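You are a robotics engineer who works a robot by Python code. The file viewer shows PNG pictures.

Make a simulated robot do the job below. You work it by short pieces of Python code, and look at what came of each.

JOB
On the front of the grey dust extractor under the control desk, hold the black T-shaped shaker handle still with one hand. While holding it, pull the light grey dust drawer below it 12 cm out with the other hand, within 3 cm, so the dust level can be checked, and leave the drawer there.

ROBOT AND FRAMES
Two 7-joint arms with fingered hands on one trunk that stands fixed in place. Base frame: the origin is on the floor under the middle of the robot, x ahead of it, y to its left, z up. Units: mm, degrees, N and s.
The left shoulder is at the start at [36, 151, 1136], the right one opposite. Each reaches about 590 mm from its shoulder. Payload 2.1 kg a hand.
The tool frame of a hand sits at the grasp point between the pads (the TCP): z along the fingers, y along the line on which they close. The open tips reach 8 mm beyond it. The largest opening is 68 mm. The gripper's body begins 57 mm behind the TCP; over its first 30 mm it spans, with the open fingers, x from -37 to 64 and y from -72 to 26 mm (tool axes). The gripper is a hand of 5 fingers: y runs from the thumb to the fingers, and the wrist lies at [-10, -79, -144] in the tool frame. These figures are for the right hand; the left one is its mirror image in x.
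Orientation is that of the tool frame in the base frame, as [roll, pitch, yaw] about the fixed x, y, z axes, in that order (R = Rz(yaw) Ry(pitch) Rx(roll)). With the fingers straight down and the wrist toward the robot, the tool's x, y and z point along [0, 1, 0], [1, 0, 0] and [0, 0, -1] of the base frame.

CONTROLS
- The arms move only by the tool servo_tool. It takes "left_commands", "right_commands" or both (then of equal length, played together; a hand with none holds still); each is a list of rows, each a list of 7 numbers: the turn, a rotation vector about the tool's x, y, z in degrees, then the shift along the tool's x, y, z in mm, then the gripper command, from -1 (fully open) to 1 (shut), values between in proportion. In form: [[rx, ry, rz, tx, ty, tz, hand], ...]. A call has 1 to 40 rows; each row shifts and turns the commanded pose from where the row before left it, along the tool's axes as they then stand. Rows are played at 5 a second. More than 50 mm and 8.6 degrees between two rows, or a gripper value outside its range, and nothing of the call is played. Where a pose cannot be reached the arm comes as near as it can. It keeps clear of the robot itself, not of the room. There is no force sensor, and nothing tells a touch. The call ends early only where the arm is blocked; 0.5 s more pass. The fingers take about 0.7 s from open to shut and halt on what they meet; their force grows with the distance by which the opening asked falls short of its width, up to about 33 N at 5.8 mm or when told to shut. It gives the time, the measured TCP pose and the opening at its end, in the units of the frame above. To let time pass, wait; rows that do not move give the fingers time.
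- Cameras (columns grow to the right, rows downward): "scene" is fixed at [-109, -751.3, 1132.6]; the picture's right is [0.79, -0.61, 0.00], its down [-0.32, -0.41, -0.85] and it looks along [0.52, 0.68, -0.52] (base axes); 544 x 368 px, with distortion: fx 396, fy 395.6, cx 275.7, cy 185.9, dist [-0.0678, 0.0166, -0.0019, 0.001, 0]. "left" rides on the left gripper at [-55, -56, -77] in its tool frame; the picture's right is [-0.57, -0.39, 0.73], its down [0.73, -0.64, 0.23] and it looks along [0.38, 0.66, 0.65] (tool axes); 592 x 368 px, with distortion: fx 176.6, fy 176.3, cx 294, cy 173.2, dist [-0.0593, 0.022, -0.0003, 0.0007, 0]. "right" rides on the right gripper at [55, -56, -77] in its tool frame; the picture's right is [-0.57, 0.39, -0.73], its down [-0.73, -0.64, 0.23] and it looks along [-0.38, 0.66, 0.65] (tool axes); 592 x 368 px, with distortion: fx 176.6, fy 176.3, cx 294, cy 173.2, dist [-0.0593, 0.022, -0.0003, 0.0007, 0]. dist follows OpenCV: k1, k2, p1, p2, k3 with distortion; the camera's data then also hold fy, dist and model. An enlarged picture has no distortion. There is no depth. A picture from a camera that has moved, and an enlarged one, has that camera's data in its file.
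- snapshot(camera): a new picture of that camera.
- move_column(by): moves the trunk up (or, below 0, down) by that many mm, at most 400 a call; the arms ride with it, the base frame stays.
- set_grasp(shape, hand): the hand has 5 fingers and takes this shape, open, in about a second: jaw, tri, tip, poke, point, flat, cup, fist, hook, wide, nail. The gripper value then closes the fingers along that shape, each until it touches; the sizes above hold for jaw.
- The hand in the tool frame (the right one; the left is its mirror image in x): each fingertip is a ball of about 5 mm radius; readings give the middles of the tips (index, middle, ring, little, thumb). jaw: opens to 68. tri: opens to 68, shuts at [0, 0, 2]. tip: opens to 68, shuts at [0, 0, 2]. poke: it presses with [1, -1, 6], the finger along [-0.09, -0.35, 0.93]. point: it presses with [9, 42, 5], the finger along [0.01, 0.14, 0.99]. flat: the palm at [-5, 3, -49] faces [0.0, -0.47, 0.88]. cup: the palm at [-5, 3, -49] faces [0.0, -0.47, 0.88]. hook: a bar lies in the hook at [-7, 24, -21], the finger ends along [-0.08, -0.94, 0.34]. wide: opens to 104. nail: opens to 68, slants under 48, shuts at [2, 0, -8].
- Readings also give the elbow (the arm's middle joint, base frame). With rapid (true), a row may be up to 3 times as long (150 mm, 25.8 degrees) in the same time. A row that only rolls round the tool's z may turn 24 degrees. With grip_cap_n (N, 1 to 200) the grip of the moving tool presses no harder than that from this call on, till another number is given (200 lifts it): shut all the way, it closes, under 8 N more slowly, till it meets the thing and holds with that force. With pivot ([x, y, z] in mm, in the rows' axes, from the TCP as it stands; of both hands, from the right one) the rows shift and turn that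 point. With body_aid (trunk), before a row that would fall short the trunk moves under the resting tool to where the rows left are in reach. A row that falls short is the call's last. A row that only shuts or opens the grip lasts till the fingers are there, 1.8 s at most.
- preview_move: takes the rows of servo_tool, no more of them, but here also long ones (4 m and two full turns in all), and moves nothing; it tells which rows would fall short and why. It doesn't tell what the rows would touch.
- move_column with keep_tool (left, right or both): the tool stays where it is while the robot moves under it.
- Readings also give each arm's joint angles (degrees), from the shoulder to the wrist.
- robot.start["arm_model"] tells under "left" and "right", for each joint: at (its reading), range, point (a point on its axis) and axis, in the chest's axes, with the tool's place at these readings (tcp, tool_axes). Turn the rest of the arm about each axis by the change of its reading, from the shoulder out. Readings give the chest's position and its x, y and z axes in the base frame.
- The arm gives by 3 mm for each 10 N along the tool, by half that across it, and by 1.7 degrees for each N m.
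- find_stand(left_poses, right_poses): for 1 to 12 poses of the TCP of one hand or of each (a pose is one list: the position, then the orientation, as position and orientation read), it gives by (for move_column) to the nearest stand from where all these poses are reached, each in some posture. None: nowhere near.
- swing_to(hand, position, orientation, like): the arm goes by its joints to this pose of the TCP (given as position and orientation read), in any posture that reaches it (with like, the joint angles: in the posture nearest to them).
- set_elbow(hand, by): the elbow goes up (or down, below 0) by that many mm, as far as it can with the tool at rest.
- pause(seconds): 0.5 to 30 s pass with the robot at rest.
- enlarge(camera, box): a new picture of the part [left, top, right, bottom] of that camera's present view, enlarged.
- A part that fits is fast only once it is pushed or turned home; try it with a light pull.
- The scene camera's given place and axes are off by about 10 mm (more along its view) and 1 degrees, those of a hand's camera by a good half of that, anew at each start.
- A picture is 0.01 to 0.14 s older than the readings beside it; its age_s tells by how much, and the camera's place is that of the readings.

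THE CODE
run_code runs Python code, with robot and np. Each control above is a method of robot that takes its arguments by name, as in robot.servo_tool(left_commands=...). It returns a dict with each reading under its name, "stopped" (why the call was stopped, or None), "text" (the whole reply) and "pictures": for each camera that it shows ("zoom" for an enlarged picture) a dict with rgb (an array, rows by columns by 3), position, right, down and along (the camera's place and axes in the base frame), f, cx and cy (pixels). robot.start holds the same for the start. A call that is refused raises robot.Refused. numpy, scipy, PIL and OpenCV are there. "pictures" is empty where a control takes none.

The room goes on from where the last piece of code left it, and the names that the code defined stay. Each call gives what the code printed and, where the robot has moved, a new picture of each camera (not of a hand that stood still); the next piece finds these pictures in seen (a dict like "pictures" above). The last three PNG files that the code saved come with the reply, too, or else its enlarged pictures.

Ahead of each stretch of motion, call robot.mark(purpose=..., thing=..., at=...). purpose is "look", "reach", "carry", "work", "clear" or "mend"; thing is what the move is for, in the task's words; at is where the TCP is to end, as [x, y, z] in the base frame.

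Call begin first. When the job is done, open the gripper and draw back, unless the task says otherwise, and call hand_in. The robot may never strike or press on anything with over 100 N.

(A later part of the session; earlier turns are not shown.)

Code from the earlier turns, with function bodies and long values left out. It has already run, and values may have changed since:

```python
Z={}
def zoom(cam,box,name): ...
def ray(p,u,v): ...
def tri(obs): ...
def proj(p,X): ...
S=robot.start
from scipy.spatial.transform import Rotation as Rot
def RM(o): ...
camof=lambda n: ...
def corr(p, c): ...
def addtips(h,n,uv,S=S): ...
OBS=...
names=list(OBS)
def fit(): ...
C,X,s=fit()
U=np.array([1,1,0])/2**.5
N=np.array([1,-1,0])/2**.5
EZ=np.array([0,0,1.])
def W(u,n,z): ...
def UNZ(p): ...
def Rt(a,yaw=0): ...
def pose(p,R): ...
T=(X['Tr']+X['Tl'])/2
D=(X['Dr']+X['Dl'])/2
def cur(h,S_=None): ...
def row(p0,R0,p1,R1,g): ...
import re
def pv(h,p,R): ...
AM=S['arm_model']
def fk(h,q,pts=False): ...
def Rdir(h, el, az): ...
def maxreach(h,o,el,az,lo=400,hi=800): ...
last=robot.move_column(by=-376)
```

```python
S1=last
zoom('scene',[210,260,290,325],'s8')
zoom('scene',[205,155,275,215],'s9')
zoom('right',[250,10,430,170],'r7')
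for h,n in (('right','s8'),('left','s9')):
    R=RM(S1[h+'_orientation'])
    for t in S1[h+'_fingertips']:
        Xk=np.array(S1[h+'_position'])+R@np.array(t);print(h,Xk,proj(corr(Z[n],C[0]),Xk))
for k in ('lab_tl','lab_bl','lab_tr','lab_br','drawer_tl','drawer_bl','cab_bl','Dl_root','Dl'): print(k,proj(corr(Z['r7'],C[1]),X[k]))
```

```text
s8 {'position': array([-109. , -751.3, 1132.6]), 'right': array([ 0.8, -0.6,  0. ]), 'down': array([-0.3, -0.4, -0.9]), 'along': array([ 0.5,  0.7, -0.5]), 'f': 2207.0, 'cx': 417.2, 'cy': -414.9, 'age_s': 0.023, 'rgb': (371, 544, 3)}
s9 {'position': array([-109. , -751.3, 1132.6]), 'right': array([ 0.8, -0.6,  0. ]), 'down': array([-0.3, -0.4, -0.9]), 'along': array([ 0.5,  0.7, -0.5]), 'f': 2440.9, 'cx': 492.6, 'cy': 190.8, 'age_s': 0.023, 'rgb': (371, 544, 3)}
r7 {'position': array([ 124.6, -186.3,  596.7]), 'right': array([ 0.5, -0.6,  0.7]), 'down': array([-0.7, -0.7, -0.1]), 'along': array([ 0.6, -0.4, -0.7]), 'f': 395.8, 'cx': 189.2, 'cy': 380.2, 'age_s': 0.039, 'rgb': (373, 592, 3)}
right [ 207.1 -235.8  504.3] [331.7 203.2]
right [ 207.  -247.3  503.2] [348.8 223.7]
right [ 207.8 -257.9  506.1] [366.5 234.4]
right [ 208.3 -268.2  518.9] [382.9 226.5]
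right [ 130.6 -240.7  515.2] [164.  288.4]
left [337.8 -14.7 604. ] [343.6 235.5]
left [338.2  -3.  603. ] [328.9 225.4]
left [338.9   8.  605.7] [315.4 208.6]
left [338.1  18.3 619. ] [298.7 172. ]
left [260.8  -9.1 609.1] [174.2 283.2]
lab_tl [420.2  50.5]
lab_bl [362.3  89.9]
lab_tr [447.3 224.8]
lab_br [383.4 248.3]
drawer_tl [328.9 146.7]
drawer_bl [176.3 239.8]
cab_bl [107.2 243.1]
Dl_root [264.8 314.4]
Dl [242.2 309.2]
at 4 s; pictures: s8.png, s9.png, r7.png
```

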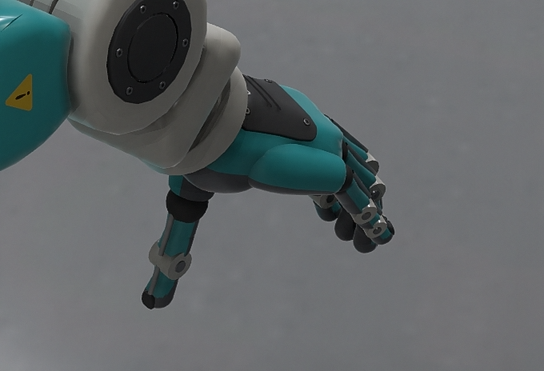

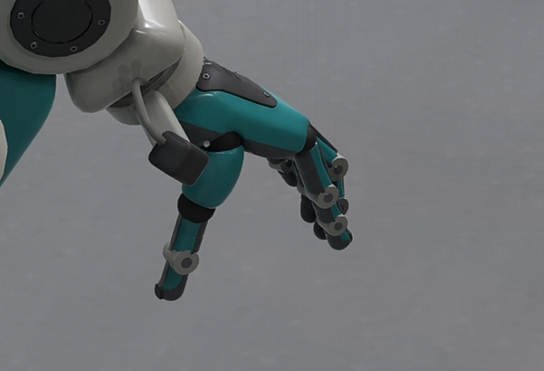

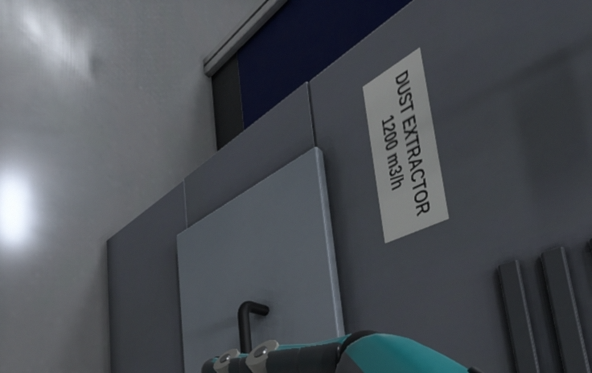

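```python
addtips('right','s8',[(328,211),(345,230),(364,241),(382,233),(160,295)],S1)
addtips('left','s9',[(339,239),(324,230),(311,213),None,(171,287)],S1)
for k,uv in dict(lab_tl=(419.5,47.5),lab_bl=(362.5,86.5),lab_tr=(448.5,219),lab_br=(385,243),drawer_bl=(177,235),cab_bl=(107,240),Dl_root=(267,310),Dl=(245,307)).items(): OBS[k].append(('r7',)+uv)
C,X,s=fit()
print(np.round(C,2),s.cost)
for k in names: print(k,UNZ(X[k]),[proj(corr(Z[n],C[camof(n)]),X[k])-[u,v] for n,u,v in OBS[k]])
T=(X['Tr']+X['Tl'])/2;D=(X['Dr']+X['Dl'])/2
print(T,D,UNZ(T),UNZ(D))
# T bar diameter
for n,a,b in (('s1',(190,150),(225,150)),('r2',(232,180),(278,176))):
    p=corr(Z[n],C[camof(n)]);print(np.linalg.norm(np.subtract(a,b))/p['f']*((T-p['position'])@p['along']))
sh=np.array([91,151,758.])
for a in (30,35,40,45):
    for yaw in (0,3):
        w=T+Rt(a,yaw)@np.array([9.9,-79.2,-143.8]);print(a,yaw,np.linalg.norm(w-sh))
for a in (30,40,50):
    print(a,pv('left',T,Rt(a)))
    print(robot.find_stand(left_poses=[pose(T,Rt(a))])['text'])
```

```text
[[-12.8 -10.    2.1   0.3  -1.    0.3]
 [  0.1  -1.9  -2.    0.2  -0.3  -0.2]
 [  1.9   4.7  -9.2  -0.   -0.3  -0.2]] 25.543298326581855
Tr [155.9 526.5 659.9] [array([ 0.7, -0.3]), array([ 0.2, -1.1]), array([1.1, 0.5])]
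Tl [244.  526.5 660.4] [array([0.3, 2.6]), array([0.6, 0.2]), array([-0.5,  1.2])]
Tbase [199.8 573.1 659.8] [array([-0. , -0.5]), array([-1.2, -0.5]), array([ 0.2, -1.3])]
Dl_root [ 89.3 563.6 350.6] [array([-0.3, -0.4]), array([-0.2,  0.5]), array([-1.1, -1.7]), array([-1.8,  1.4])]
Dr_root [-51.  563.1 350.6] [array([-0.7,  0.5]), array([-0.5, -0.8]), array([-0.1, -2. ])]
Dl [ 88.2 526.3 350.3] [array([ 0.4, -1.6]), array([1.6, 0.2]), array([1.6, 1.2]), array([-2.2, -0.6])]
Dr [-50.1 525.4 350.2] [array([ 0.6, -1. ]), array([-0.4,  1. ])]
lab_tl [279.3 579.1 524.5] [array([-0.5, -0.2]), array([0.2, 0. ]), array([ 0.2, -0. ]), array([ 0.4, -0.2])]
lab_bl [279.4 578.6 474.8] [array([0. , 0.1]), array([-0.1, -0.3]), array([0.2, 0.1])]
drawer_tl [235.6 566.4 442.9] [array([ 0.6, -0.9]), array([-0.5,  1.3])]
drawer_bl [237.8 564.8 214.5] [array([0.6, 0.3]), array([0.6, 0.1]), array([0.7, 0.9])]
cab_bl [326.6 580.8   1.5] [array([0.1, 0.9]), array([-1.4,  0.5]), array([0.1, 1.2])]
lab_tr [119.  578.8 524.6] [array([ 0.9, -1.6]), array([-0.2,  0.7]), array([0.1, 0.7])]
lab_br [119.6 578.8 474.9] [array([ 0.7, -0.2]), array([0.1, 0.4]), array([-0. ,  0.7])]
y_bl [230.7 550.7 819.6] [array([0.4, 0.4]), array([-0.7, -0.8]), array([-2.6, 17.1])]
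y_tl [230.4 550.7 889.6] [array([-0.6, -0. ]), array([ 0.2, -0.8])]
desk_bl [347.4 553.8 792.2] [array([-1.5, -0.3]), array([-0.1, -0.6])]
g1 [284.7 609.2 932.4] [array([ 0.2, -0.2]), array([0.1, 0.4])]
r1 [214.2 609.7 933. ] [array([-0.1,  0.1]), array([-0. , -0.2])]
g2 [ 94.4 609.2 933. ] [array([-0.,  0.]), array([-0., -0.])]
r2 [ 25.3 609.4 933.3] [array([ 0.4, -0.4]), array([0. , 0.8])]
[ 513.7 -230.9  660.2] [ 385.3 -358.4  350.3] [199.9 526.5 660.2] [ 19.  525.9 350.3]
19.87397402680422
19.395129452895873
30 0 417.49219107763463
30 3 416.4981721621031
35 0 415.3825372411831
35 3 414.3850597490138
40 0 415.00034418808656
40 3 414.0057306862366
45 0 416.35326977933715
45 3 415.367813881297
30 the last pose is in reach with the trunk moved by -50.0 mm
by: None
40 the last pose is in reach with the trunk moved by -50.0 mm
by: None
50 the last pose is in reach with the trunk moved by -50.0 mm
by: None
at 4 s; pictures: scene
```

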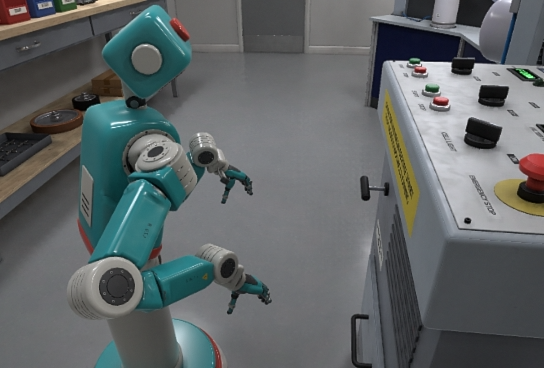

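```python
from scipy.spatial.transform import Slerp
def ease(n,k=0.3):
    t=(np.arange(n)+.5)/n;v=np.minimum(1,np.minimum(t,1-t)/k+.15);return np.cumsum(v)/v.sum()
def path(p0,R0,p1,R1,g0,g1,n,via=None):
    sl=Slerp([0,1],Rot.from_matrix([R0,R1]));rows=[];pp,RR=p0,R0
    for s_ in np.clip(ease(n),0,1):
        p=p0+(p1-p0)*s_ if via is None else (1-s_)**2*p0+2*s_*(1-s_)*via+s_**2*p1
        R=sl(s_).as_matrix();rows.append(row(pp,RR,p,R,float(g0+(g1-g0)*s_)));pp,RR=p,R
    return rows
def gop(w): return 1-2*w/68.
RL=Rt(34);RR_=Rt(65)
preL=T-1.3*U-65*RL[:,2];preR=D+4*U-65*RR_[:,2]+56*EZ
rl=path(*cur('left'),preL,RL,-1,-1,13);rr=path(*cur('right'),preR,RR_,-1,gop(34),13)
print(np.abs(np.array(rl)).max(0),np.abs(np.array(rr)).max(0),preL,preR)
print(robot.preview_move(left_commands=rl,right_commands=rr)['text'])
```

```text
[ 5.5  2.   4.1 16.3 23.9  9.8  1. ] [ 3.   0.7  4.4  6.8 21.  10.4  1. ] [ 474.6 -193.8  696.5] [ 368.7 -336.1  465.2]
every row is in reach
left fingertips at the last pose, as now bent (base frame): [[489.0, -211.0, 726.0], [497.0, -204.0, 726.0], [503.0, -195.0, 728.0], [502.0, -179.0, 733.0], [460.0, -177.0, 663.0]]
right fingertips at the last pose, as now bent (base frame): [[396.0, -358.0, 480.0], [390.0, -366.0, 480.0], [381.0, -373.0, 482.0], [369.0, -375.0, 492.0], [344.0, -311.0, 449.0]]
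at 4 s; pictures: scene
```

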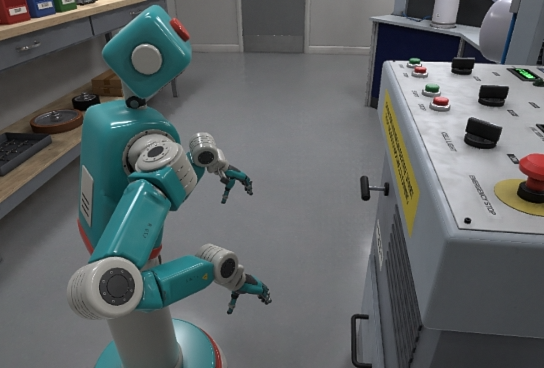

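```python
robot.mark(purpose='reach',thing='shaker handle (left hand), dust drawer handle (right hand)',at=[round(float(v)) for v in preL])
last=robot.servo_tool(left_commands=rl,right_commands=rr)
print(last['text'])
if last['stopped'] is None and np.linalg.norm(cur('left')[0]-preL)<8:
    last=robot.move_column(by=-56,keep_tool='left')
    print(last['text'])
```

```text
t: 8.0
left_position: [475.1, -191.3, 695.6]
left_orientation: [124.4, 0.4, 45.1]
left_opening: 68.1
left_shape: jaw
left_fingertips: [[-4.5, 37.8, 2.0], [7.2, 38.2, 3.0], [18.2, 38.7, 0.3], [28.5, 37.2, -13.0], [0.9, -39.4, 1.0]]
left_joint angles: [68.5, -6.0, -63.4, 72.9, -22.0, -21.6, 63.3]
left_elbow: [260.1, 106.9, 689.4]
right_position: [369.0, -335.8, 465.4]
right_orientation: [155.0, 0.2, 45.0]
right_opening: 34.2
right_shape: jaw
right_fingertips: [[4.2, 21.0, 2.9], [-6.5, 22.7, 3.2], [-17.6, 21.7, 0.9], [-27.8, 24.1, -8.1], [0.1, -21.4, 1.3]]
right_joint angles: [7.2, 10.1, 14.6, 94.5, -34.4, -39.6, 55.0]
right_elbow: [70.9, -196.1, 597.7]
left joints allow a turn about the tool's z of: [90.0, -80.0]
right joints allow a turn about the tool's z of: [260.0, -70.0]
trunk travel left (down, up): [-56.0, 847.0]
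chest position: [68.6, -0.5, 817.1]
chest axes: [[0.9573, 0.0004, -0.2889], [0.0, 1.0, 0.0015], [0.2889, -0.0014, 0.9573]]
t: 9.7
left_position: [475.3, -191.5, 695.2]
left_orientation: [124.4, 0.3, 45.3]
left_opening: 68.1
left_shape: jaw
left_fingertips: [[-4.5, 37.8, 2.0], [7.2, 38.2, 3.0], [18.2, 38.7, 0.3], [28.5, 37.2, -13.0], [0.9, -39.4, 1.0]]
left_joint angles: [83.1, -2.7, -68.0, 83.4, -8.9, -34.0, 62.7]
left_elbow: [292.3, 115.9, 665.2]
right_position: [368.5, -335.6, 409.9]
right_orientation: [155.0, 0.1, 45.0]
right_opening: 34.2
right_shape: jaw
right_fingertips: [[4.2, 21.0, 2.9], [-6.5, 22.7, 3.2], [-17.6, 21.7, 0.9], [-27.8, 24.1, -8.1], [0.1, -21.4, 1.3]]
right_joint angles: [6.0, 13.6, 12.1, 98.1, -34.0, -41.8, 59.8]
right_elbow: [68.2, -205.3, 543.4]
trunk travel left (down, up): [0.0, 903.0]
chest position: [79.9, -0.4, 759.9]
chest axes: [[0.9393, 0.0005, -0.343], [0.0, 1.0, 0.0015], [0.343, -0.0014, 0.9393]]
at 10 s; pictures: scene, right, left
```

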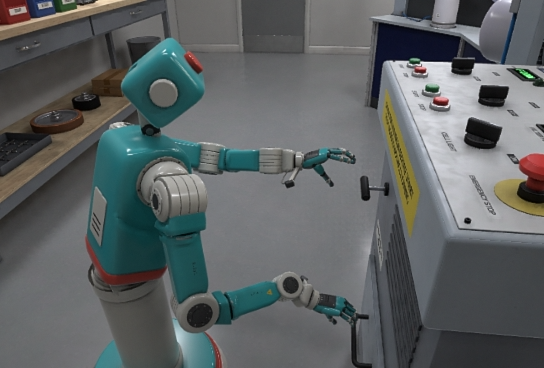

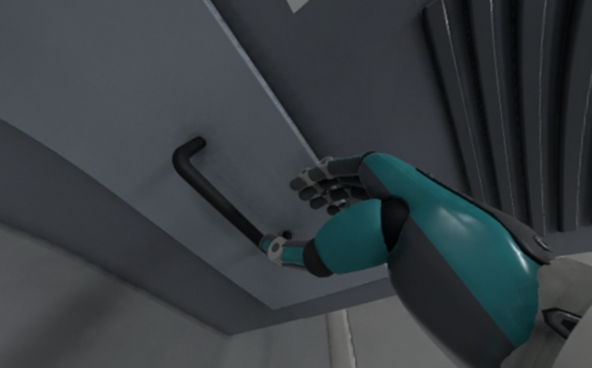

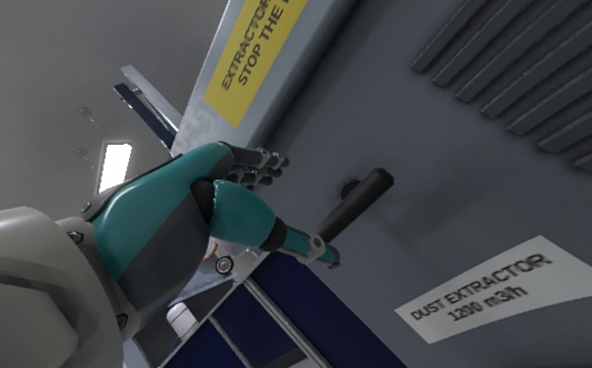

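```python
S2=last
zoom('left',[290,140,430,280],'l5')
zoom('right',[160,115,340,275],'r8')
zoom('scene',[300,135,400,210],'s10')
for k in ('Tr','Tl','Tbase'): print(k,proj(corr(Z['l5'],C[2]),X[k]),proj(corr(Z['s10'],C[0]),X[k]))
for k in ('Dl','Dl_root','Dr','Dr_root'): print(k,proj(corr(Z['r8'],C[1]),X[k]))
for h,n in (('right','r8'),('left','s10')):
    R=RM(S2[h+'_orientation'])
    for t in S2[h+'_fingertips']:
        Xk=np.array(S2[h+'_position'])+R@np.array(t);print(h,Xk,proj(corr(Z[n],C[camof(n)]),Xk))
```

```text
l5 {'position': array([ 369. , -162.9,  693.5]), 'right': array([-0.1, -0.7, -0.7]), 'down': array([ 0.4,  0.6, -0.7]), 'along': array([ 0.9, -0.4,  0.2]), 'f': 453.3, 'cx': 120.2, 'cy': 87.7, 'age_s': 0.053, 'rgb': (373, 592, 3)}
r8 {'position': array([ 347.5, -238.3,  457.9]), 'right': array([-0.4, -0.4,  0.8]), 'down': array([-0.9, -0.2, -0.5]), 'along': array([ 0.3, -0.9, -0.3]), 'f': 396.4, 'cx': 399.8, 'cy': 135.0, 'age_s': 0.039, 'rgb': (373, 592, 3)}
s10 {'position': array([-109. , -751.3, 1132.6]), 'right': array([ 0.8, -0.6,  0. ]), 'down': array([-0.3, -0.4, -0.9]), 'along': array([ 0.5,  0.7, -0.5]), 'f': 1946.1, 'cx': -95.3, 'cy': 251.6, 'age_s': 0.023, 'rgb': (371, 544, 3)}
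Tr [359.7  83.4] [348.5 311.3]
Tl [184.3 247.4] [339.5 213.5]
Tbase [274.8 138.3] [445.2 267.6]
Dl [124.7 107.1]
Dl_root [182.9  66.1]
Dr [373.6 340.6]
Dr_root [382.6 275.7]
right [ 385.8 -346.9  416.1] [395.1 161.8]
right [ 379.4 -355.7  416.6] [415.1 181.7]
right [ 370.2 -362.2  418.3] [437.6 206. ]
right [ 361.9 -368.3  427.5] [477.7 218.1]
right [ 355.2 -322.2  399.7] [339.8 291.1]
left [ 488.6 -210.8  725.3] [287.1 137.6]
left [ 497.6 -203.2  725. ] [288.6 126.5]
left [ 503.9 -194.   726.9] [284.  111.8]
left [ 502.8 -178.3  733.1] [258.9  88.6]
left [ 460.6 -175.9  662.1] [180.4 245.4]
at 10 s; pictures: l5.png, r8.png, s10.png
```

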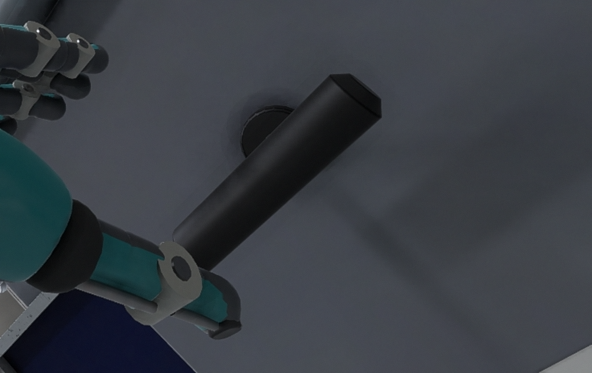

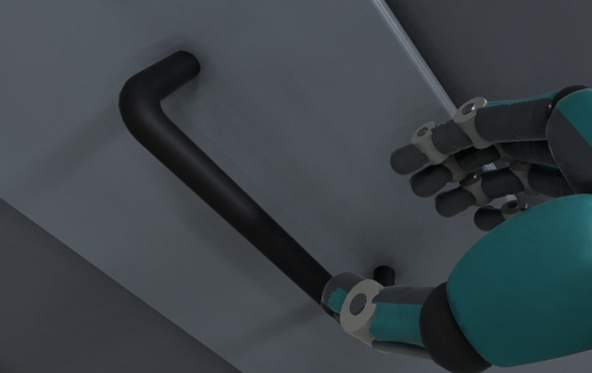

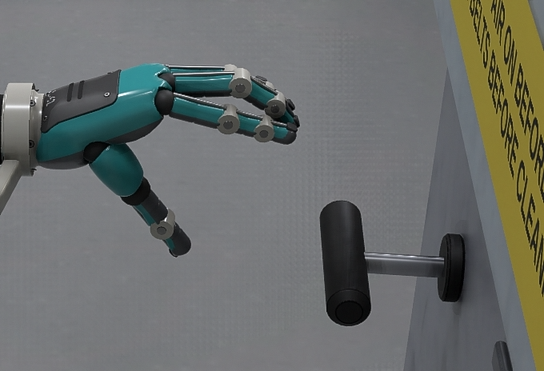

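```python
zoom('scene',[305,290,405,368],'s11')
zoom('left',[385,220,592,355],'l6')
for k in ('Dl','Dl_root','Dr','Dr_root'): print(k,proj(corr(Z['s11'],C[0]),X[k]))
for k in ('lab_tl','lab_bl','lab_tr','lab_br'): print(k,proj(corr(Z['l6'],C[2]),X[k]))
h,n='right','s11'
R=RM(S2[h+'_orientation'])
for t in S2[h+'_fingertips']:
    Xk=np.array(S2[h+'_position'])+R@np.array(t);print(h,Xk,proj(corr(Z[n],C[camof(n)]),Xk))
```

```text
s11 {'position': array([-109. , -751.3, 1132.6]), 'right': array([ 0.8, -0.6,  0. ]), 'down': array([-0.3, -0.4, -0.9]), 'along': array([ 0.5,  0.7, -0.5]), 'f': 1798.2, 'cx': -94.8, 'cy': -476.3, 'age_s': 0.023, 'rgb': (371, 544, 3)}
l6 {'position': array([ 369. , -162.9,  693.5]), 'right': array([-0.1, -0.7, -0.7]), 'down': array([ 0.4,  0.6, -0.7]), 'along': array([ 0.9, -0.4,  0.2]), 'f': 460.2, 'cx': -207.9, 'cy': -121.1, 'age_s': 0.053, 'rgb': (373, 592, 3)}
Dl [262.1 122.2]
Dl_root [331.7 127.4]
Dr [267.3 350.5]
Dr_root [347.6 361.3]
lab_tl [ 59.8 244.1]
lab_bl [153.2 336.5]
lab_tr [447.4  39.5]
lab_br [604. 158.]
right [ 385.8 -346.9  416.1] [260.2 126.9]
right [ 379.4 -355.7  416.6] [264.2 143.9]
right [ 370.2 -362.2  418.3] [261.2 159.4]
right [ 361.9 -368.3  427.5] [260.  163.4]
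right [ 355.2 -322.2  399.7] [178.9 147.5]
at 10 s; pictures: s11.png, l6.png
```

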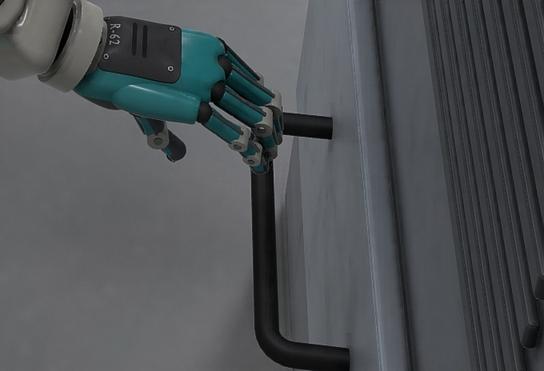

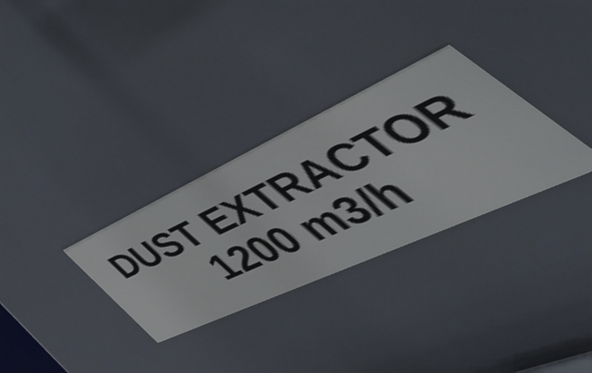

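```python
addtips('right','r8',[(404,160),(423,184),(447,205),(486,219),None],S2)
addtips('left','s10',[(287,135),None,None,None,(179,244)],S2)
addtips('right','s11',[None,None,None,None,(176,150)],S2)
for k,o in dict(Tr=[('l5',363,91),('s10',349,312)],Dl=[('r8',130,100)],Dl_root=[('r8',186,65),('s11',331,127)],Dr_root=[('r8',385,274),('s11',348,361)],Dr=[('s11',267,351)],lab_tl=[('l6',63,250)],lab_bl=[('l6',158,343)],lab_tr=[('l6',449,44)]).items(): OBS[k]+=o
C,X,s=fit()
print(np.round(C,2),s.cost)
for k in names[:9]: print(k,UNZ(X[k]),[proj(corr(Z[n],C[camof(n)]),X[k])-[u,v] for n,u,v in OBS[k]])
T=(X['Tr']+X['Tl'])/2;D=(X['Dr']+X['Dl'])/2
print(T,D,UNZ(T),UNZ(D))
gL=T-1.3*U+2*RL[:,2]
rl=path(*cur('left'),gL,RL,-1,gop(44),6)
print(np.array(rl));print(robot.preview_move(left_commands=rl)['text'])
shL=np.array(last['chest position'])+np.array(last['chest axes']).T@np.array(AM['left']['point'][1]);print(shL,np.linalg.norm(gL+RL@np.array([9.9,-79.2,-143.8])-shL))
```

```text
[[-12.7  -9.8   2.5   0.3  -1.    0.3]
 [ -1.8  -1.6  -2.1   0.3  -0.1  -0.3]
 [  1.2   4.5  -7.1  -0.1  -0.2  -0.2]] 34.91080050329877
Tr [157.4 527.  658.8] [array([1.2, 0.2]), array([ 0.4, -2.5]), array([0.2, 1.4]), array([ 0.4, -1.2]), array([ 0. , -0.1])]
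Tl [245.2 526.8 659.3] [array([0.5, 3.5]), array([0.8, 0. ]), array([-0.4,  1.6])]
Tbase [201.  573.5 658.7] [array([0.2, 0.1]), array([-1.2, -1. ]), array([ 0.3, -1.1])]
Dl_root [ 89.7 563.5 350.8] [array([-0.6, -0.6]), array([-0.2,  0.5]), array([-0.5, -1.8]), array([-1.1,  1.4]), array([-0.2, -0.2]), array([0.3, 0.1])]
Dr_root [-50.3 563.4 350.7] [array([-0.4,  0.1]), array([-0. , -1.1]), array([ 0.4, -2.3]), array([-0.6,  0.4]), array([-0.1, -0.2])]
Dl [ 89.1 527.3 350.7] [array([ 1.7, -2.5]), array([ 3.2, -0.7]), array([1.2, 0.3]), array([-0.6, -1.1]), array([-0.7,  2.4])]
Dr [-50.  525.4 350.5] [array([ 0.4, -1. ]), array([-0.2,  1.5]), array([ 0.1, -0.4])]
lab_tl [280.  578.9 524. ] [array([-0.7, -0.3]), array([0.4, 0.3]), array([-0.3,  0.2]), array([0.2, 0.6]), array([-0.7, -0.4])]
lab_bl [279.9 578.4 474.1] [array([-0.4,  0.3]), array([0.2, 0. ]), array([0.1, 0.9]), array([-0.8,  0. ])]
[ 514.9 -230.2  659. ] [ 386.  -358.4  350.6] [201.3 526.9 659. ] [ 19.6 526.4 350.6]
[[-0.  -0.   0.  -0.1  0.1  6.  -0.9]
 [-0.1 -0.   0.1 -0.2  0.3 13.9 -0.8]
 [-0.1 -0.   0.1 -0.2  0.3 14.1 -0.6]
 [-0.1 -0.   0.1 -0.2  0.3 14.1 -0.5]
 [-0.1 -0.   0.1 -0.1  0.2 13.9 -0.4]
 [-0.  -0.   0.  -0.1  0.1  6.  -0.3]]
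every row is in reach
left fingertips at the last pose, as now bent (base frame): [[528.0, -251.0, 689.0], [537.0, -244.0, 689.0], [543.0, -235.0, 691.0], [542.0, -219.0, 697.0], [500.0, -217.0, 626.0]]
[ 96.6 152.3 753.9] 413.90295120116036
at 10 s; pictures: scene
```

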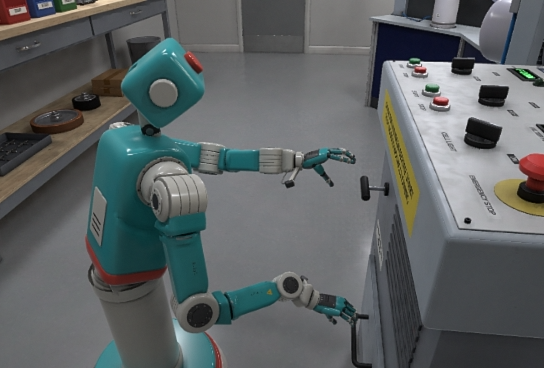

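```python
robot.mark(purpose='reach',thing='black T-shaped shaker handle',at=[round(float(v)) for v in gL])
last=robot.servo_tool(left_commands=rl)
print(last['text'])
p,R=cur('left');print('T in tool',R.T@(T-p))
zoom('scene',[325,150,405,215],'s12')
zoom('left',[220,110,400,290],'l7')
```

```text
t: 11.3
left_position: [516.0, -233.0, 658.3]
left_orientation: [124.0, 0.3, 44.7]
left_opening: 45.3
left_shape: jaw
left_fingertips: [[-3.7, 24.9, 3.1], [7.8, 27.0, 3.4], [18.1, 26.7, 0.0], [27.5, 28.4, -8.0], [-0.7, -26.8, 2.4]]
left_joint angles: [83.8, -22.1, -62.8, 41.0, -43.5, -10.3, 89.5]
left_elbow: [275.5, 47.8, 681.2]
right_position: [368.5, -335.5, 409.5]
right_orientation: [155.0, 0.2, 45.0]
right_opening: 34.2
right_shape: jaw
right_fingertips: [[4.2, 21.0, 2.9], [-6.5, 22.7, 3.2], [-17.6, 21.7, 0.9], [-27.8, 24.1, -8.1], [0.1, -21.4, 1.3]]
right_joint angles: [6.0, 13.5, 12.1, 97.9, -34.2, -41.7, 59.9]
right_elbow: [68.2, -205.3, 543.4]
left joints allow a turn about the tool's z of: [20.0, -20.0]
trunk travel left (down, up): [0.0, 903.0]
chest position: [79.9, -0.8, 760.4]
chest axes: [[0.9395, 0.0007, -0.3427], [0.0, 1.0, 0.0019], [0.3427, -0.0018, 0.9395]]
T in tool [ 1.2 -0.9 -2.7]
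s12 {'position': array([-109. , -751.3, 1132.6]), 'right': array([ 0.8, -0.6,  0. ]), 'down': array([-0.3, -0.4, -0.9]), 'along': array([ 0.5,  0.7, -0.5]), 'f': 2244.3, 'cx': -236.9, 'cy': 204.3, 'age_s': 0.032, 'rgb': (371, 544, 3)}
l7 {'position': array([ 408.4, -203.5,  655.9]), 'right': array([-0.1, -0.7, -0.7]), 'down': array([ 0.4,  0.6, -0.7]), 'along': array([ 0.9, -0.4,  0.2]), 'f': 354.2, 'cx': 262.6, 'cy': 130.0, 'age_s': 0.029, 'rgb': (373, 592, 3)}
at 11 s; pictures: scene, left, s12.png, l7.png
```

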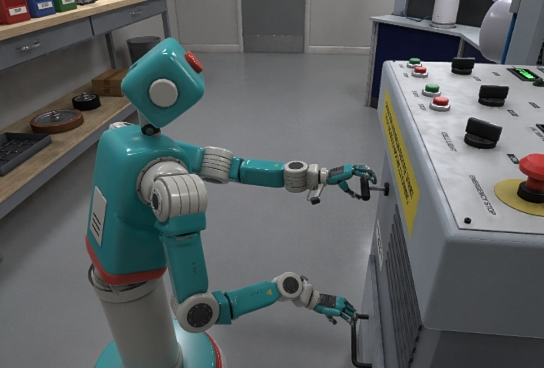

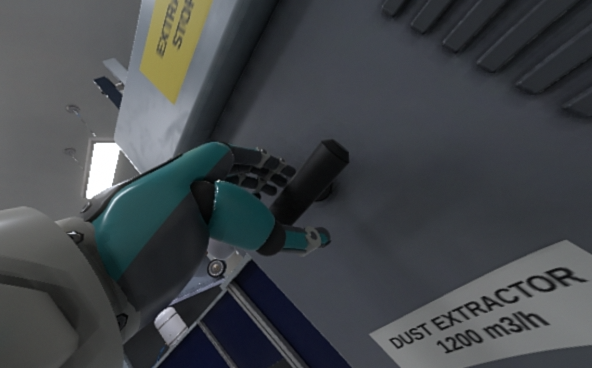

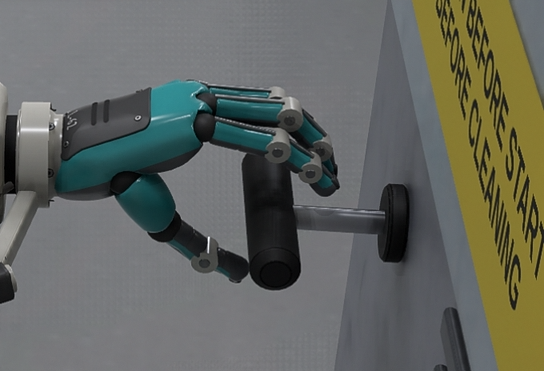

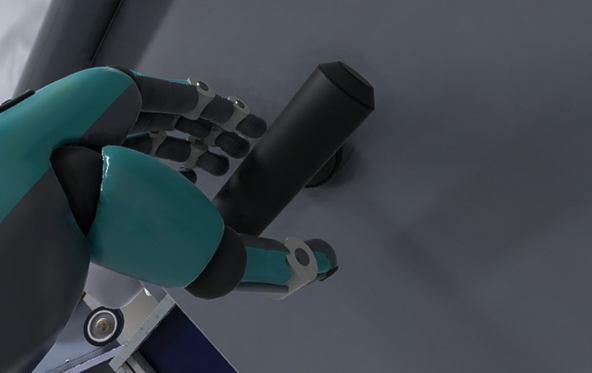

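```python
robot.mark(purpose='work',thing='hold the shaker handle still',at=[round(float(v)) for v in gL])
last=robot.servo_tool(left_commands=[[0,0,0,0,0,0,1]])
print(last['text'])
p,R=cur('left');print('T in tool',R.T@(T-p))
zoom('scene',[325,150,405,215],'s13')
zoom('left',[220,110,400,290],'l8')
```

```text
t: 13.5
left_position: [516.8, -233.9, 658.0]
left_orientation: [123.8, 0.0, 44.7]
left_opening: 8.7
left_shape: jaw
left_fingertips: [[-6.5, 8.6, 3.4], [7.8, 10.3, 2.7], [17.8, 11.1, -0.1], [28.0, 10.1, -8.5], [-1.4, -10.5, 1.4]]
left_joint angles: [83.5, -21.9, -62.4, 41.4, -44.3, -10.2, 89.5]
left_elbow: [273.7, 48.0, 679.1]
right_position: [368.7, -335.5, 409.4]
right_orientation: [155.0, 0.2, 45.0]
right_opening: 34.2
right_shape: jaw
right_fingertips: [[4.2, 21.0, 2.9], [-6.5, 22.7, 3.2], [-17.6, 21.7, 0.9], [-27.8, 24.1, -8.1], [0.1, -21.4, 1.3]]
right_joint angles: [6.0, 13.5, 12.1, 98.0, -34.2, -41.8, 59.9]
right_elbow: [68.2, -205.3, 543.4]
left joints allow a turn about the tool's z of: [20.0, -20.0]
trunk travel left (down, up): [0.0, 903.0]
chest position: [79.5, -1.9, 760.8]
chest axes: [[0.9392, 0.0008, -0.3433], [0.0, 1.0, 0.0024], [0.3433, -0.0023, 0.9392]]
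T in tool [ 1.2 -1.3 -3.9]
s13 {'position': array([-109. , -751.3, 1132.6]), 'right': array([ 0.8, -0.6,  0. ]), 'down': array([-0.3, -0.4, -0.9]), 'along': array([ 0.5,  0.7, -0.5]), 'f': 2244.3, 'cx': -236.9, 'cy': 204.3, 'age_s': 0.039, 'rgb': (371, 544, 3)}
l8 {'position': array([ 409.9, -204.1,  655. ]), 'right': array([-0.1, -0.7, -0.7]), 'down': array([ 0.4,  0.6, -0.7]), 'along': array([ 0.9, -0.4,  0.2]), 'f': 354.2, 'cx': 262.6, 'cy': 130.0, 'age_s': 0.036, 'rgb': (373, 592, 3)}
at 13 s; pictures: scene, left, s13.png, l8.png
```

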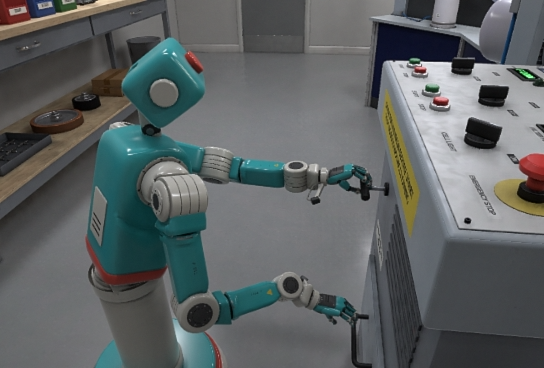

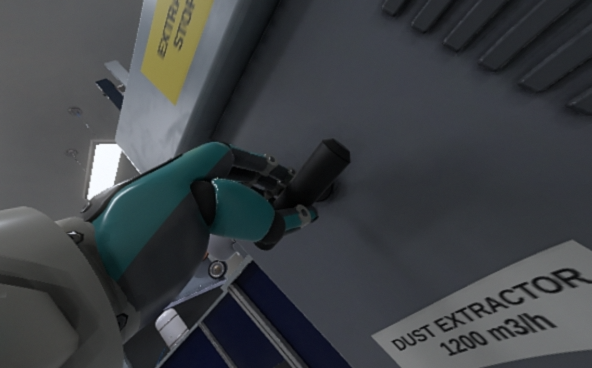

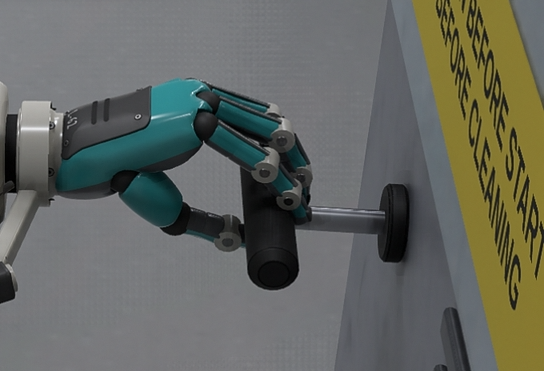

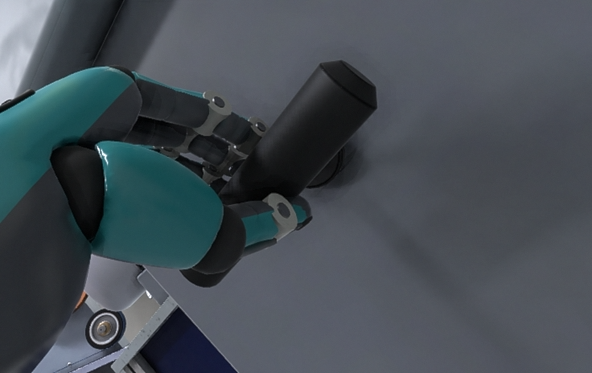

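```python
gR=D+4*U+3*RR_[:,2]
rr=path(*cur('right'),gR,RR_,gop(34),gop(34),6)
pvw=robot.preview_move(right_commands=rr);print(np.array(rr).sum(0),pvw['text'])
if 'every row is in reach' in pvw['text']:
    robot.mark(purpose='reach',thing='dust drawer handle',at=[round(float(v)) for v in gR])
    last=robot.servo_tool(right_commands=rr)
    print(last['text'])
    p,R=cur('right');print('D in tool',R.T@(D-p))
    zoom('scene',[315,295,405,368],'s14')
    zoom('right',[190,100,380,290],'r9')
```

```text
[-0.   0.2  0.1  0.2  0.9 68.3  0. ] every row is in reach
right fingertips at the last pose, as now bent (base frame): [[407.0, -368.0, 354.0], [400.0, -376.0, 355.0], [391.0, -383.0, 358.0], [383.0, -389.0, 366.0], [376.0, -343.0, 337.0]]
t: 16.0
left_position: [516.7, -233.8, 658.0]
left_orientation: [123.6, 0.0, 44.7]
left_opening: 8.7
left_shape: jaw
left_fingertips: [[-6.5, 8.6, 3.4], [7.8, 10.3, 2.7], [17.8, 11.1, -0.1], [26.9, 9.5, -8.8], [-1.4, -10.5, 1.4]]
left_joint angles: [83.9, -21.5, -63.2, 42.0, -43.1, -10.7, 89.2]
left_elbow: [274.4, 50.9, 681.0]
right_position: [391.9, -356.9, 347.3]
right_orientation: [155.0, 0.2, 45.0]
right_opening: 34.2
right_shape: jaw
right_fingertips: [[4.2, 21.0, 2.9], [-6.5, 22.7, 3.2], [-17.6, 21.7, 0.9], [-27.8, 24.1, -8.1], [0.1, -21.4, 1.3]]
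right_joint angles: [20.0, 11.8, 15.4, 65.6, -55.6, -23.7, 78.1]
right_elbow: [119.0, -204.0, 543.0]
right joints allow a turn about the tool's z of: [90.0, -120.0]
trunk travel left (down, up): [0.0, 903.0]
chest position: [81.3, -1.4, 760.4]
chest axes: [[0.9388, 0.0009, -0.3445], [0.0, 1.0, 0.0026], [0.3445, -0.0024, 0.9388]]
D in tool [-5.2 -1.4 -4.3]
s14 {'position': array([-109. , -751.3, 1132.6]), 'right': array([ 0.8, -0.6,  0. ]), 'down': array([-0.3, -0.4, -0.9]), 'along': array([ 0.5,  0.7, -0.5]), 'f': 1918.0, 'cx': -143.8, 'cy': -532.8, 'age_s': 0.044, 'rgb': (371, 544, 3)}
r9 {'position': array([ 370.5, -259.6,  394.9]), 'right': array([-0.4, -0.4,  0.8]), 'down': array([-0.9, -0.2, -0.5]), 'along': array([ 0.4, -0.9, -0.3]), 'f': 335.3, 'cx': 314.2, 'cy': 142.8, 'age_s': 0.027, 'rgb': (373, 592, 3)}
at 16 s; pictures: scene, right, s14.png, r9.png
```

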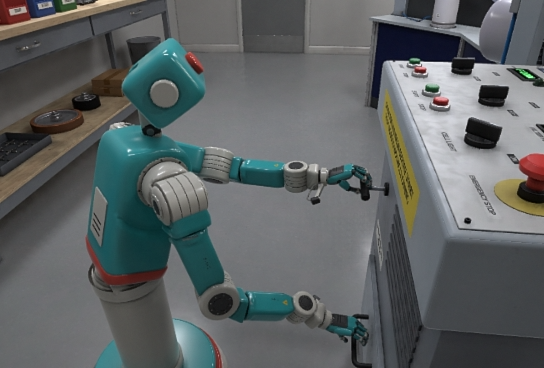

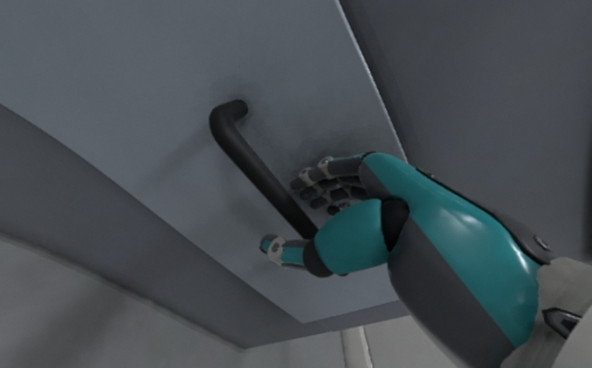

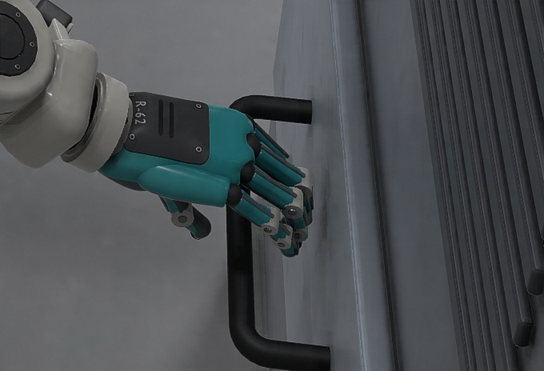

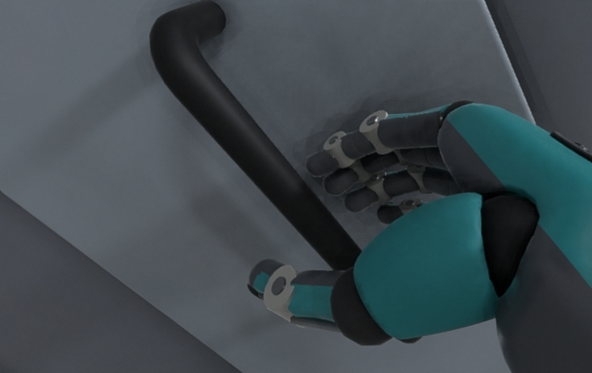

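```python
robot.mark(purpose='work',thing='grip the dust drawer handle',at=[round(float(v)) for v in gR])
last=robot.servo_tool(right_commands=[[0,0,0,0,0,0,1]])
print(last['text'])
p,R=cur('right');print('D in tool',R.T@(D-p))
zoom('scene',[315,295,405,368],'s15')
zoom('right',[190,100,380,290],'r10')
```

```text
t: 17.8
left_position: [517.3, -234.4, 658.0]
left_orientation: [123.6, 0.0, 44.7]
left_opening: 8.7
left_shape: jaw
left_fingertips: [[-6.5, 8.6, 3.4], [7.8, 10.3, 2.7], [17.8, 11.1, -0.1], [27.3, 11.3, -7.9], [-1.4, -10.5, 1.4]]
left_joint angles: [84.0, -21.5, -63.3, 42.2, -42.9, -10.9, 89.2]
left_elbow: [274.6, 50.2, 678.5]
right_position: [391.1, -358.1, 346.1]
right_orientation: [155.2, 0.4, 45.2]
right_opening: 3.4
right_shape: jaw
right_fingertips: [[5.6, 3.0, 2.9], [-7.2, 4.0, 1.9], [-17.3, 6.3, 0.5], [-28.0, 5.8, -6.9], [2.5, -6.5, 1.2]]
right_joint angles: [20.3, 11.9, 15.5, 64.8, -56.3, -23.4, 78.4]
right_elbow: [118.6, -202.4, 543.4]
right joints allow a turn about the tool's z of: [90.0, -120.0]
trunk travel left (down, up): [0.0, 903.0]
chest position: [82.1, -3.2, 761.2]
chest axes: [[0.9384, 0.0012, -0.3455], [-0.0001, 1.0, 0.0034], [0.3455, -0.0031, 0.9384]]
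D in tool [-3.8 -1.2 -5.5]
s15 {'position': array([-109. , -751.3, 1132.6]), 'right': array([ 0.8, -0.6,  0. ]), 'down': array([-0.3, -0.4, -0.9]), 'along': array([ 0.5,  0.7, -0.5]), 'f': 1918.0, 'cx': -143.8, 'cy': -532.8, 'age_s': 0.02, 'rgb': (371, 544, 3)}
r10 {'position': array([ 370.4, -261.4,  393.7]), 'right': array([-0.4, -0.4,  0.8]), 'down': array([-0.9, -0.2, -0.5]), 'along': array([ 0.4, -0.9, -0.3]), 'f': 335.3, 'cx': 314.2, 'cy': 142.8, 'age_s': 0.036, 'rgb': (373, 592, 3)}
at 18 s; pictures: scene, right, s15.png, r10.png
```

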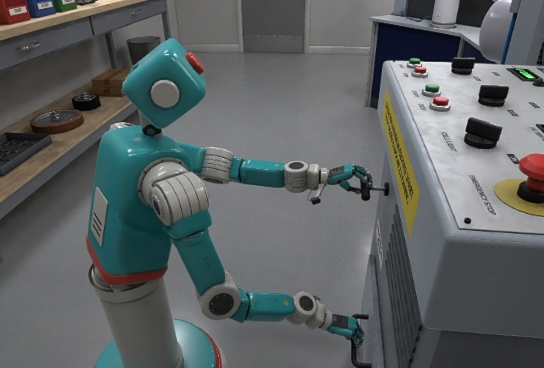

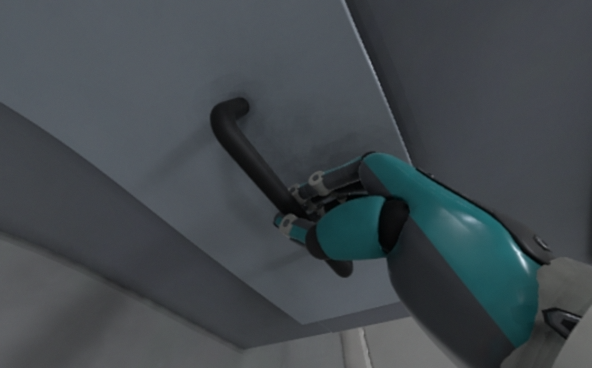

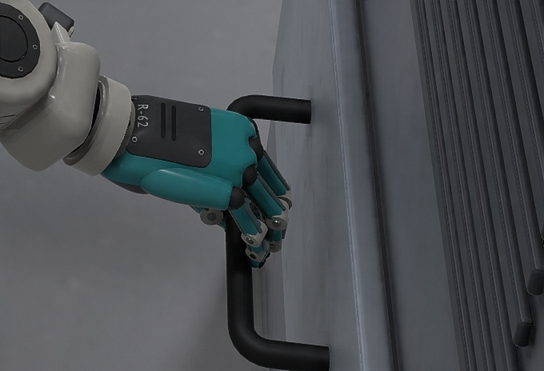

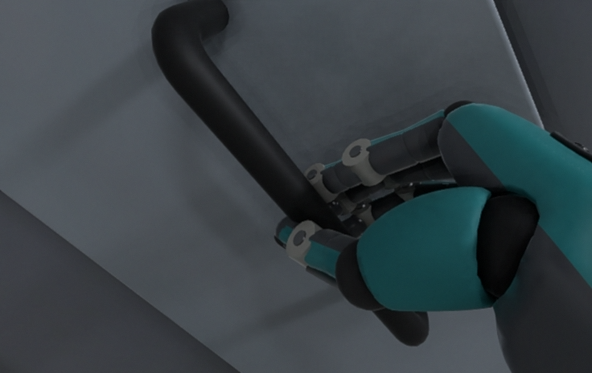

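```python
pR0,RR0=cur('right')
rr=path(pR0,RR0,pR0-122*N,RR0,1,1,16)
pvw=robot.preview_move(right_commands=rr);print(pvw['text'])
if 'every row is in reach' in pvw['text']:
    robot.mark(purpose='work',thing='pull the dust drawer 12 cm out, shaker handle held',at=[round(float(v)) for v in pR0-122*N])
    last=robot.servo_tool(right_commands=rr)
    print(last['text'])
    p,R=cur('right');print('moved',UNZ(p-pR0))
    zoom('scene',[250,250,420,368],'s16')
    zoom('scene',[325,150,405,215],'s17')
    zoom('right',[190,100,380,290],'r11')
```

```text
every row is in reach
right fingertips at the last pose, as now bent (base frame): [[310.0, -270.0, 347.0], [302.0, -279.0, 348.0], [295.0, -287.0, 351.0], [286.0, -292.0, 357.0], [301.0, -266.0, 345.0]]
t: 21.3
left_position: [514.5, -231.7, 658.6]
left_orientation: [123.4, -0.3, 44.6]
left_opening: 7.9
left_shape: jaw
left_fingertips: [[-6.5, 8.6, 3.4], [7.8, 10.3, 2.7], [17.8, 11.1, -0.1], [27.6, 10.2, -9.2], [-1.4, -10.5, 1.4]]
left_joint angles: [83.5, -20.7, -63.6, 43.6, -42.9, -11.2, 89.0]
left_elbow: [275.6, 52.0, 677.6]
right_position: [304.3, -269.4, 347.5]
right_orientation: [155.1, 0.4, 45.4]
right_opening: 1.0
right_shape: jaw
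right_fingertips: [[3.7, 0.3, 2.4], [-8.1, 0.5, 0.8], [-17.9, 3.4, 0.2], [-27.9, 3.7, -8.3], [0.8, -10.4, 1.4]]
right_joint angles: [-5.3, 13.9, -6.3, 92.3, -63.3, -46.6, 97.9]
right_elbow: [28.2, -200.8, 549.3]
right joints allow a turn about the tool's z of: [10.0, -110.0]
trunk travel left (down, up): [0.0, 903.0]
chest position: [82.5, -2.5, 760.9]
chest axes: [[0.9387, 0.0011, -0.3447], [0.0001, 1.0, 0.0035], [0.3447, -0.0033, 0.9387]]
moved [   1.3 -124.1    1.4]
s16 {'position': array([-109. , -751.3, 1132.6]), 'right': array([ 0.8, -0.6,  0. ]), 'down': array([-0.3, -0.4, -0.9]), 'along': array([ 0.5,  0.7, -0.5]), 'f': 1199.3, 'cx': 88.0, 'cy': -195.1, 'age_s': 0.02, 'rgb': (371, 544, 3)}
s17 {'position': array([-109. , -751.3, 1132.6]), 'right': array([ 0.8, -0.6,  0. ]), 'down': array([-0.3, -0.4, -0.9]), 'along': array([ 0.5,  0.7, -0.5]), 'f': 2244.3, 'cx': -236.9, 'cy': 204.3, 'age_s': 0.02, 'rgb': (371, 544, 3)}
r11 {'position': array([ 283.7, -172.9,  393.7]), 'right': array([-0.4, -0.4,  0.8]), 'down': array([-0.9, -0.2, -0.5]), 'along': array([ 0.4, -0.9, -0.3]), 'f': 335.3, 'cx': 314.2, 'cy': 142.8, 'age_s': 0.037, 'rgb': (373, 592, 3)}
at 21 s; pictures: scene, right, s16.png, s17.png, r11.png
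```

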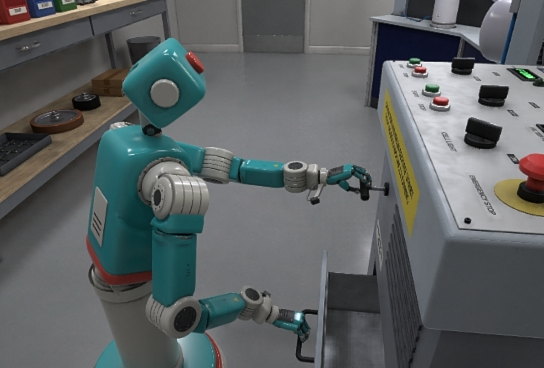

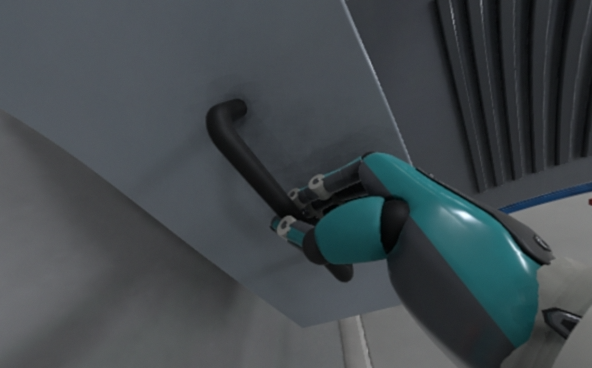

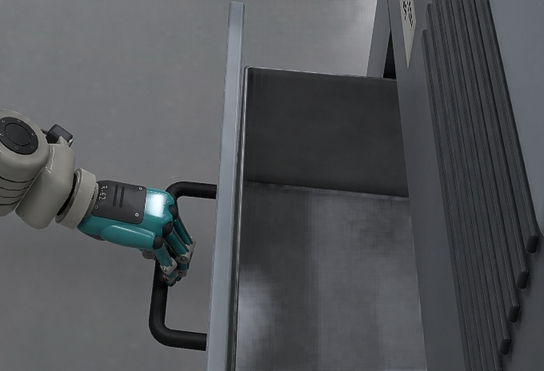

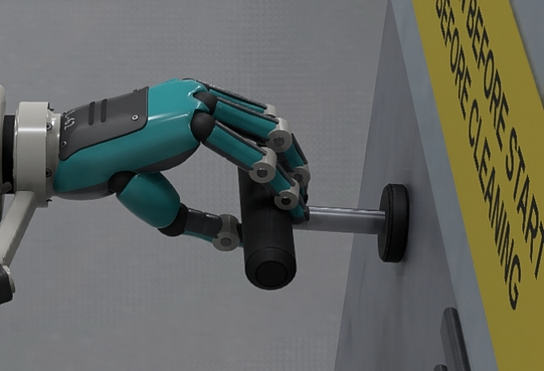

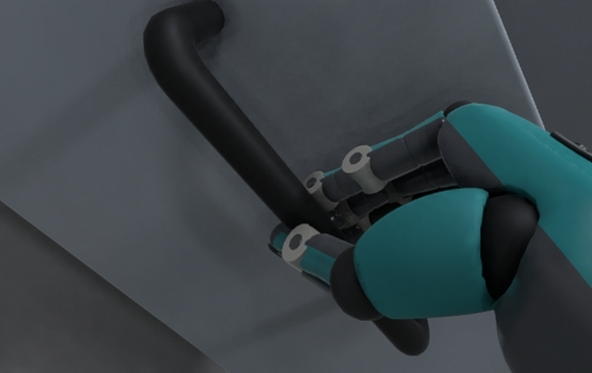

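```python
def onz(n,u,v,z):
    o,d=ray(corr(Z[n],C[camof(n)]),u,v);return o+d*(z-o[2])/d[2]
print('Dr_root-ish',UNZ(onz('s16',157,335,350.6)),'was',UNZ(onz('s11',267,351,350.6)))
pR,RRc=cur('right');pL,RLc=cur('left')
outR=pR-75*RRc[:,2]-25*N
rr=[[0,0,0,0,0,0,gop(34)]]+path(pR,RRc,outR,RRc,gop(34),-1,7,via=pR-45*RRc[:,2])
for r_ in rr[:4]: r_[6]=gop(34)
for r_,g in zip(rr[4:],np.linspace(-.2,-1,4)): r_[6]=float(g)
outL=pL-100*RLc[:,2]
rl=[[0,0,0,0,0,0,gop(50)]]+path(pL,RLc,outL,RLc,gop(50),-1,7)
print(np.array(rr));print(robot.preview_move(right_commands=rr)['text']);print(robot.preview_move(left_commands=rl)['text'])
```

```text
Dr_root-ish [-49.5 400.8 350.6] was [-50.3 525.4 350.6]
[[  0.    0.    0.    0.    0.    0.    0. ]
 [  0.   -0.    0.    0.   -0.1  -6.3   0. ]
 [  0.    0.    0.    0.   -1.1 -13.9   0. ]
 [  0.    0.    0.    0.   -2.6 -15.8   0. ]
 [  0.    0.    0.    0.   -4.1 -15.5  -0.2]
 [  0.    0.    0.    0.   -5.6 -15.2  -0.5]
 [  0.    0.    0.    0.   -6.1 -12.9  -0.7]
 [  0.    0.    0.    0.   -3.1  -5.7  -1. ]]
every row is in reach
right fingertips at the last pose, as now bent (base frame): [[267.0, -228.0, 414.0], [259.0, -237.0, 416.0], [253.0, -245.0, 417.0], [243.0, -250.0, 424.0], [258.0, -224.0, 411.0]]
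every row is in reach
left fingertips at the last pose, as now bent (base frame): [[457.0, -183.0, 720.0], [467.0, -174.0, 721.0], [473.0, -165.0, 724.0], [475.0, -152.0, 728.0], [452.0, -171.0, 704.0]]
at 21 s; pictures: scene
```

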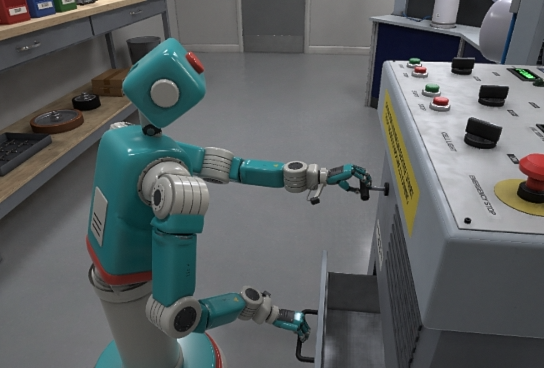

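```python
robot.mark(purpose='clear',thing='dust drawer handle',at=[round(float(v)) for v in outR])
last=robot.servo_tool(right_commands=rr)
print(last['text'])
zoom('scene',[250,250,420,368],'s18')
```

```text
t: 24.8
left_position: [514.8, -232.0, 658.6]
left_orientation: [123.3, -0.4, 44.6]
left_opening: 7.8
left_shape: jaw
left_fingertips: [[-6.0, 10.0, 3.0], [7.8, 10.3, 2.7], [17.8, 11.1, -0.1], [27.7, 10.5, -9.0], [-1.4, -10.5, 1.4]]
left_joint angles: [82.6, -22.5, -60.2, 40.7, -47.4, -9.1, 89.7]
left_elbow: [272.3, 47.7, 677.4]
right_position: [262.9, -230.2, 416.8]
right_orientation: [155.1, 0.2, 45.0]
right_opening: 67.4
right_shape: jaw
right_fingertips: [[4.0, 37.8, 2.8], [-7.2, 38.1, 3.2], [-18.2, 38.8, 0.4], [-28.3, 36.2, -11.7], [1.2, -39.0, 0.8]]
right_joint angles: [-21.3, 11.5, -9.8, 121.6, -61.6, -58.2, 85.3]
right_elbow: [-26.1, -189.7, 580.4]
right joints allow a turn about the tool's z of: [0.0, -110.0]
trunk travel left (down, up): [0.0, 903.0]
chest position: [78.9, -1.8, 762.0]
chest axes: [[0.9397, 0.0007, -0.342], [0.0, 1.0, 0.002], [0.342, -0.0019, 0.9397]]
s18 {'position': array([-109. , -751.3, 1132.6]), 'right': array([ 0.8, -0.6,  0. ]), 'down': array([-0.3, -0.4, -0.9]), 'along': array([ 0.5,  0.7, -0.5]), 'f': 1199.3, 'cx': 88.0, 'cy': -195.1, 'age_s': 0.038, 'rgb': (371, 544, 3)}
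at 25 s; pictures: scene, right, s18.png
```

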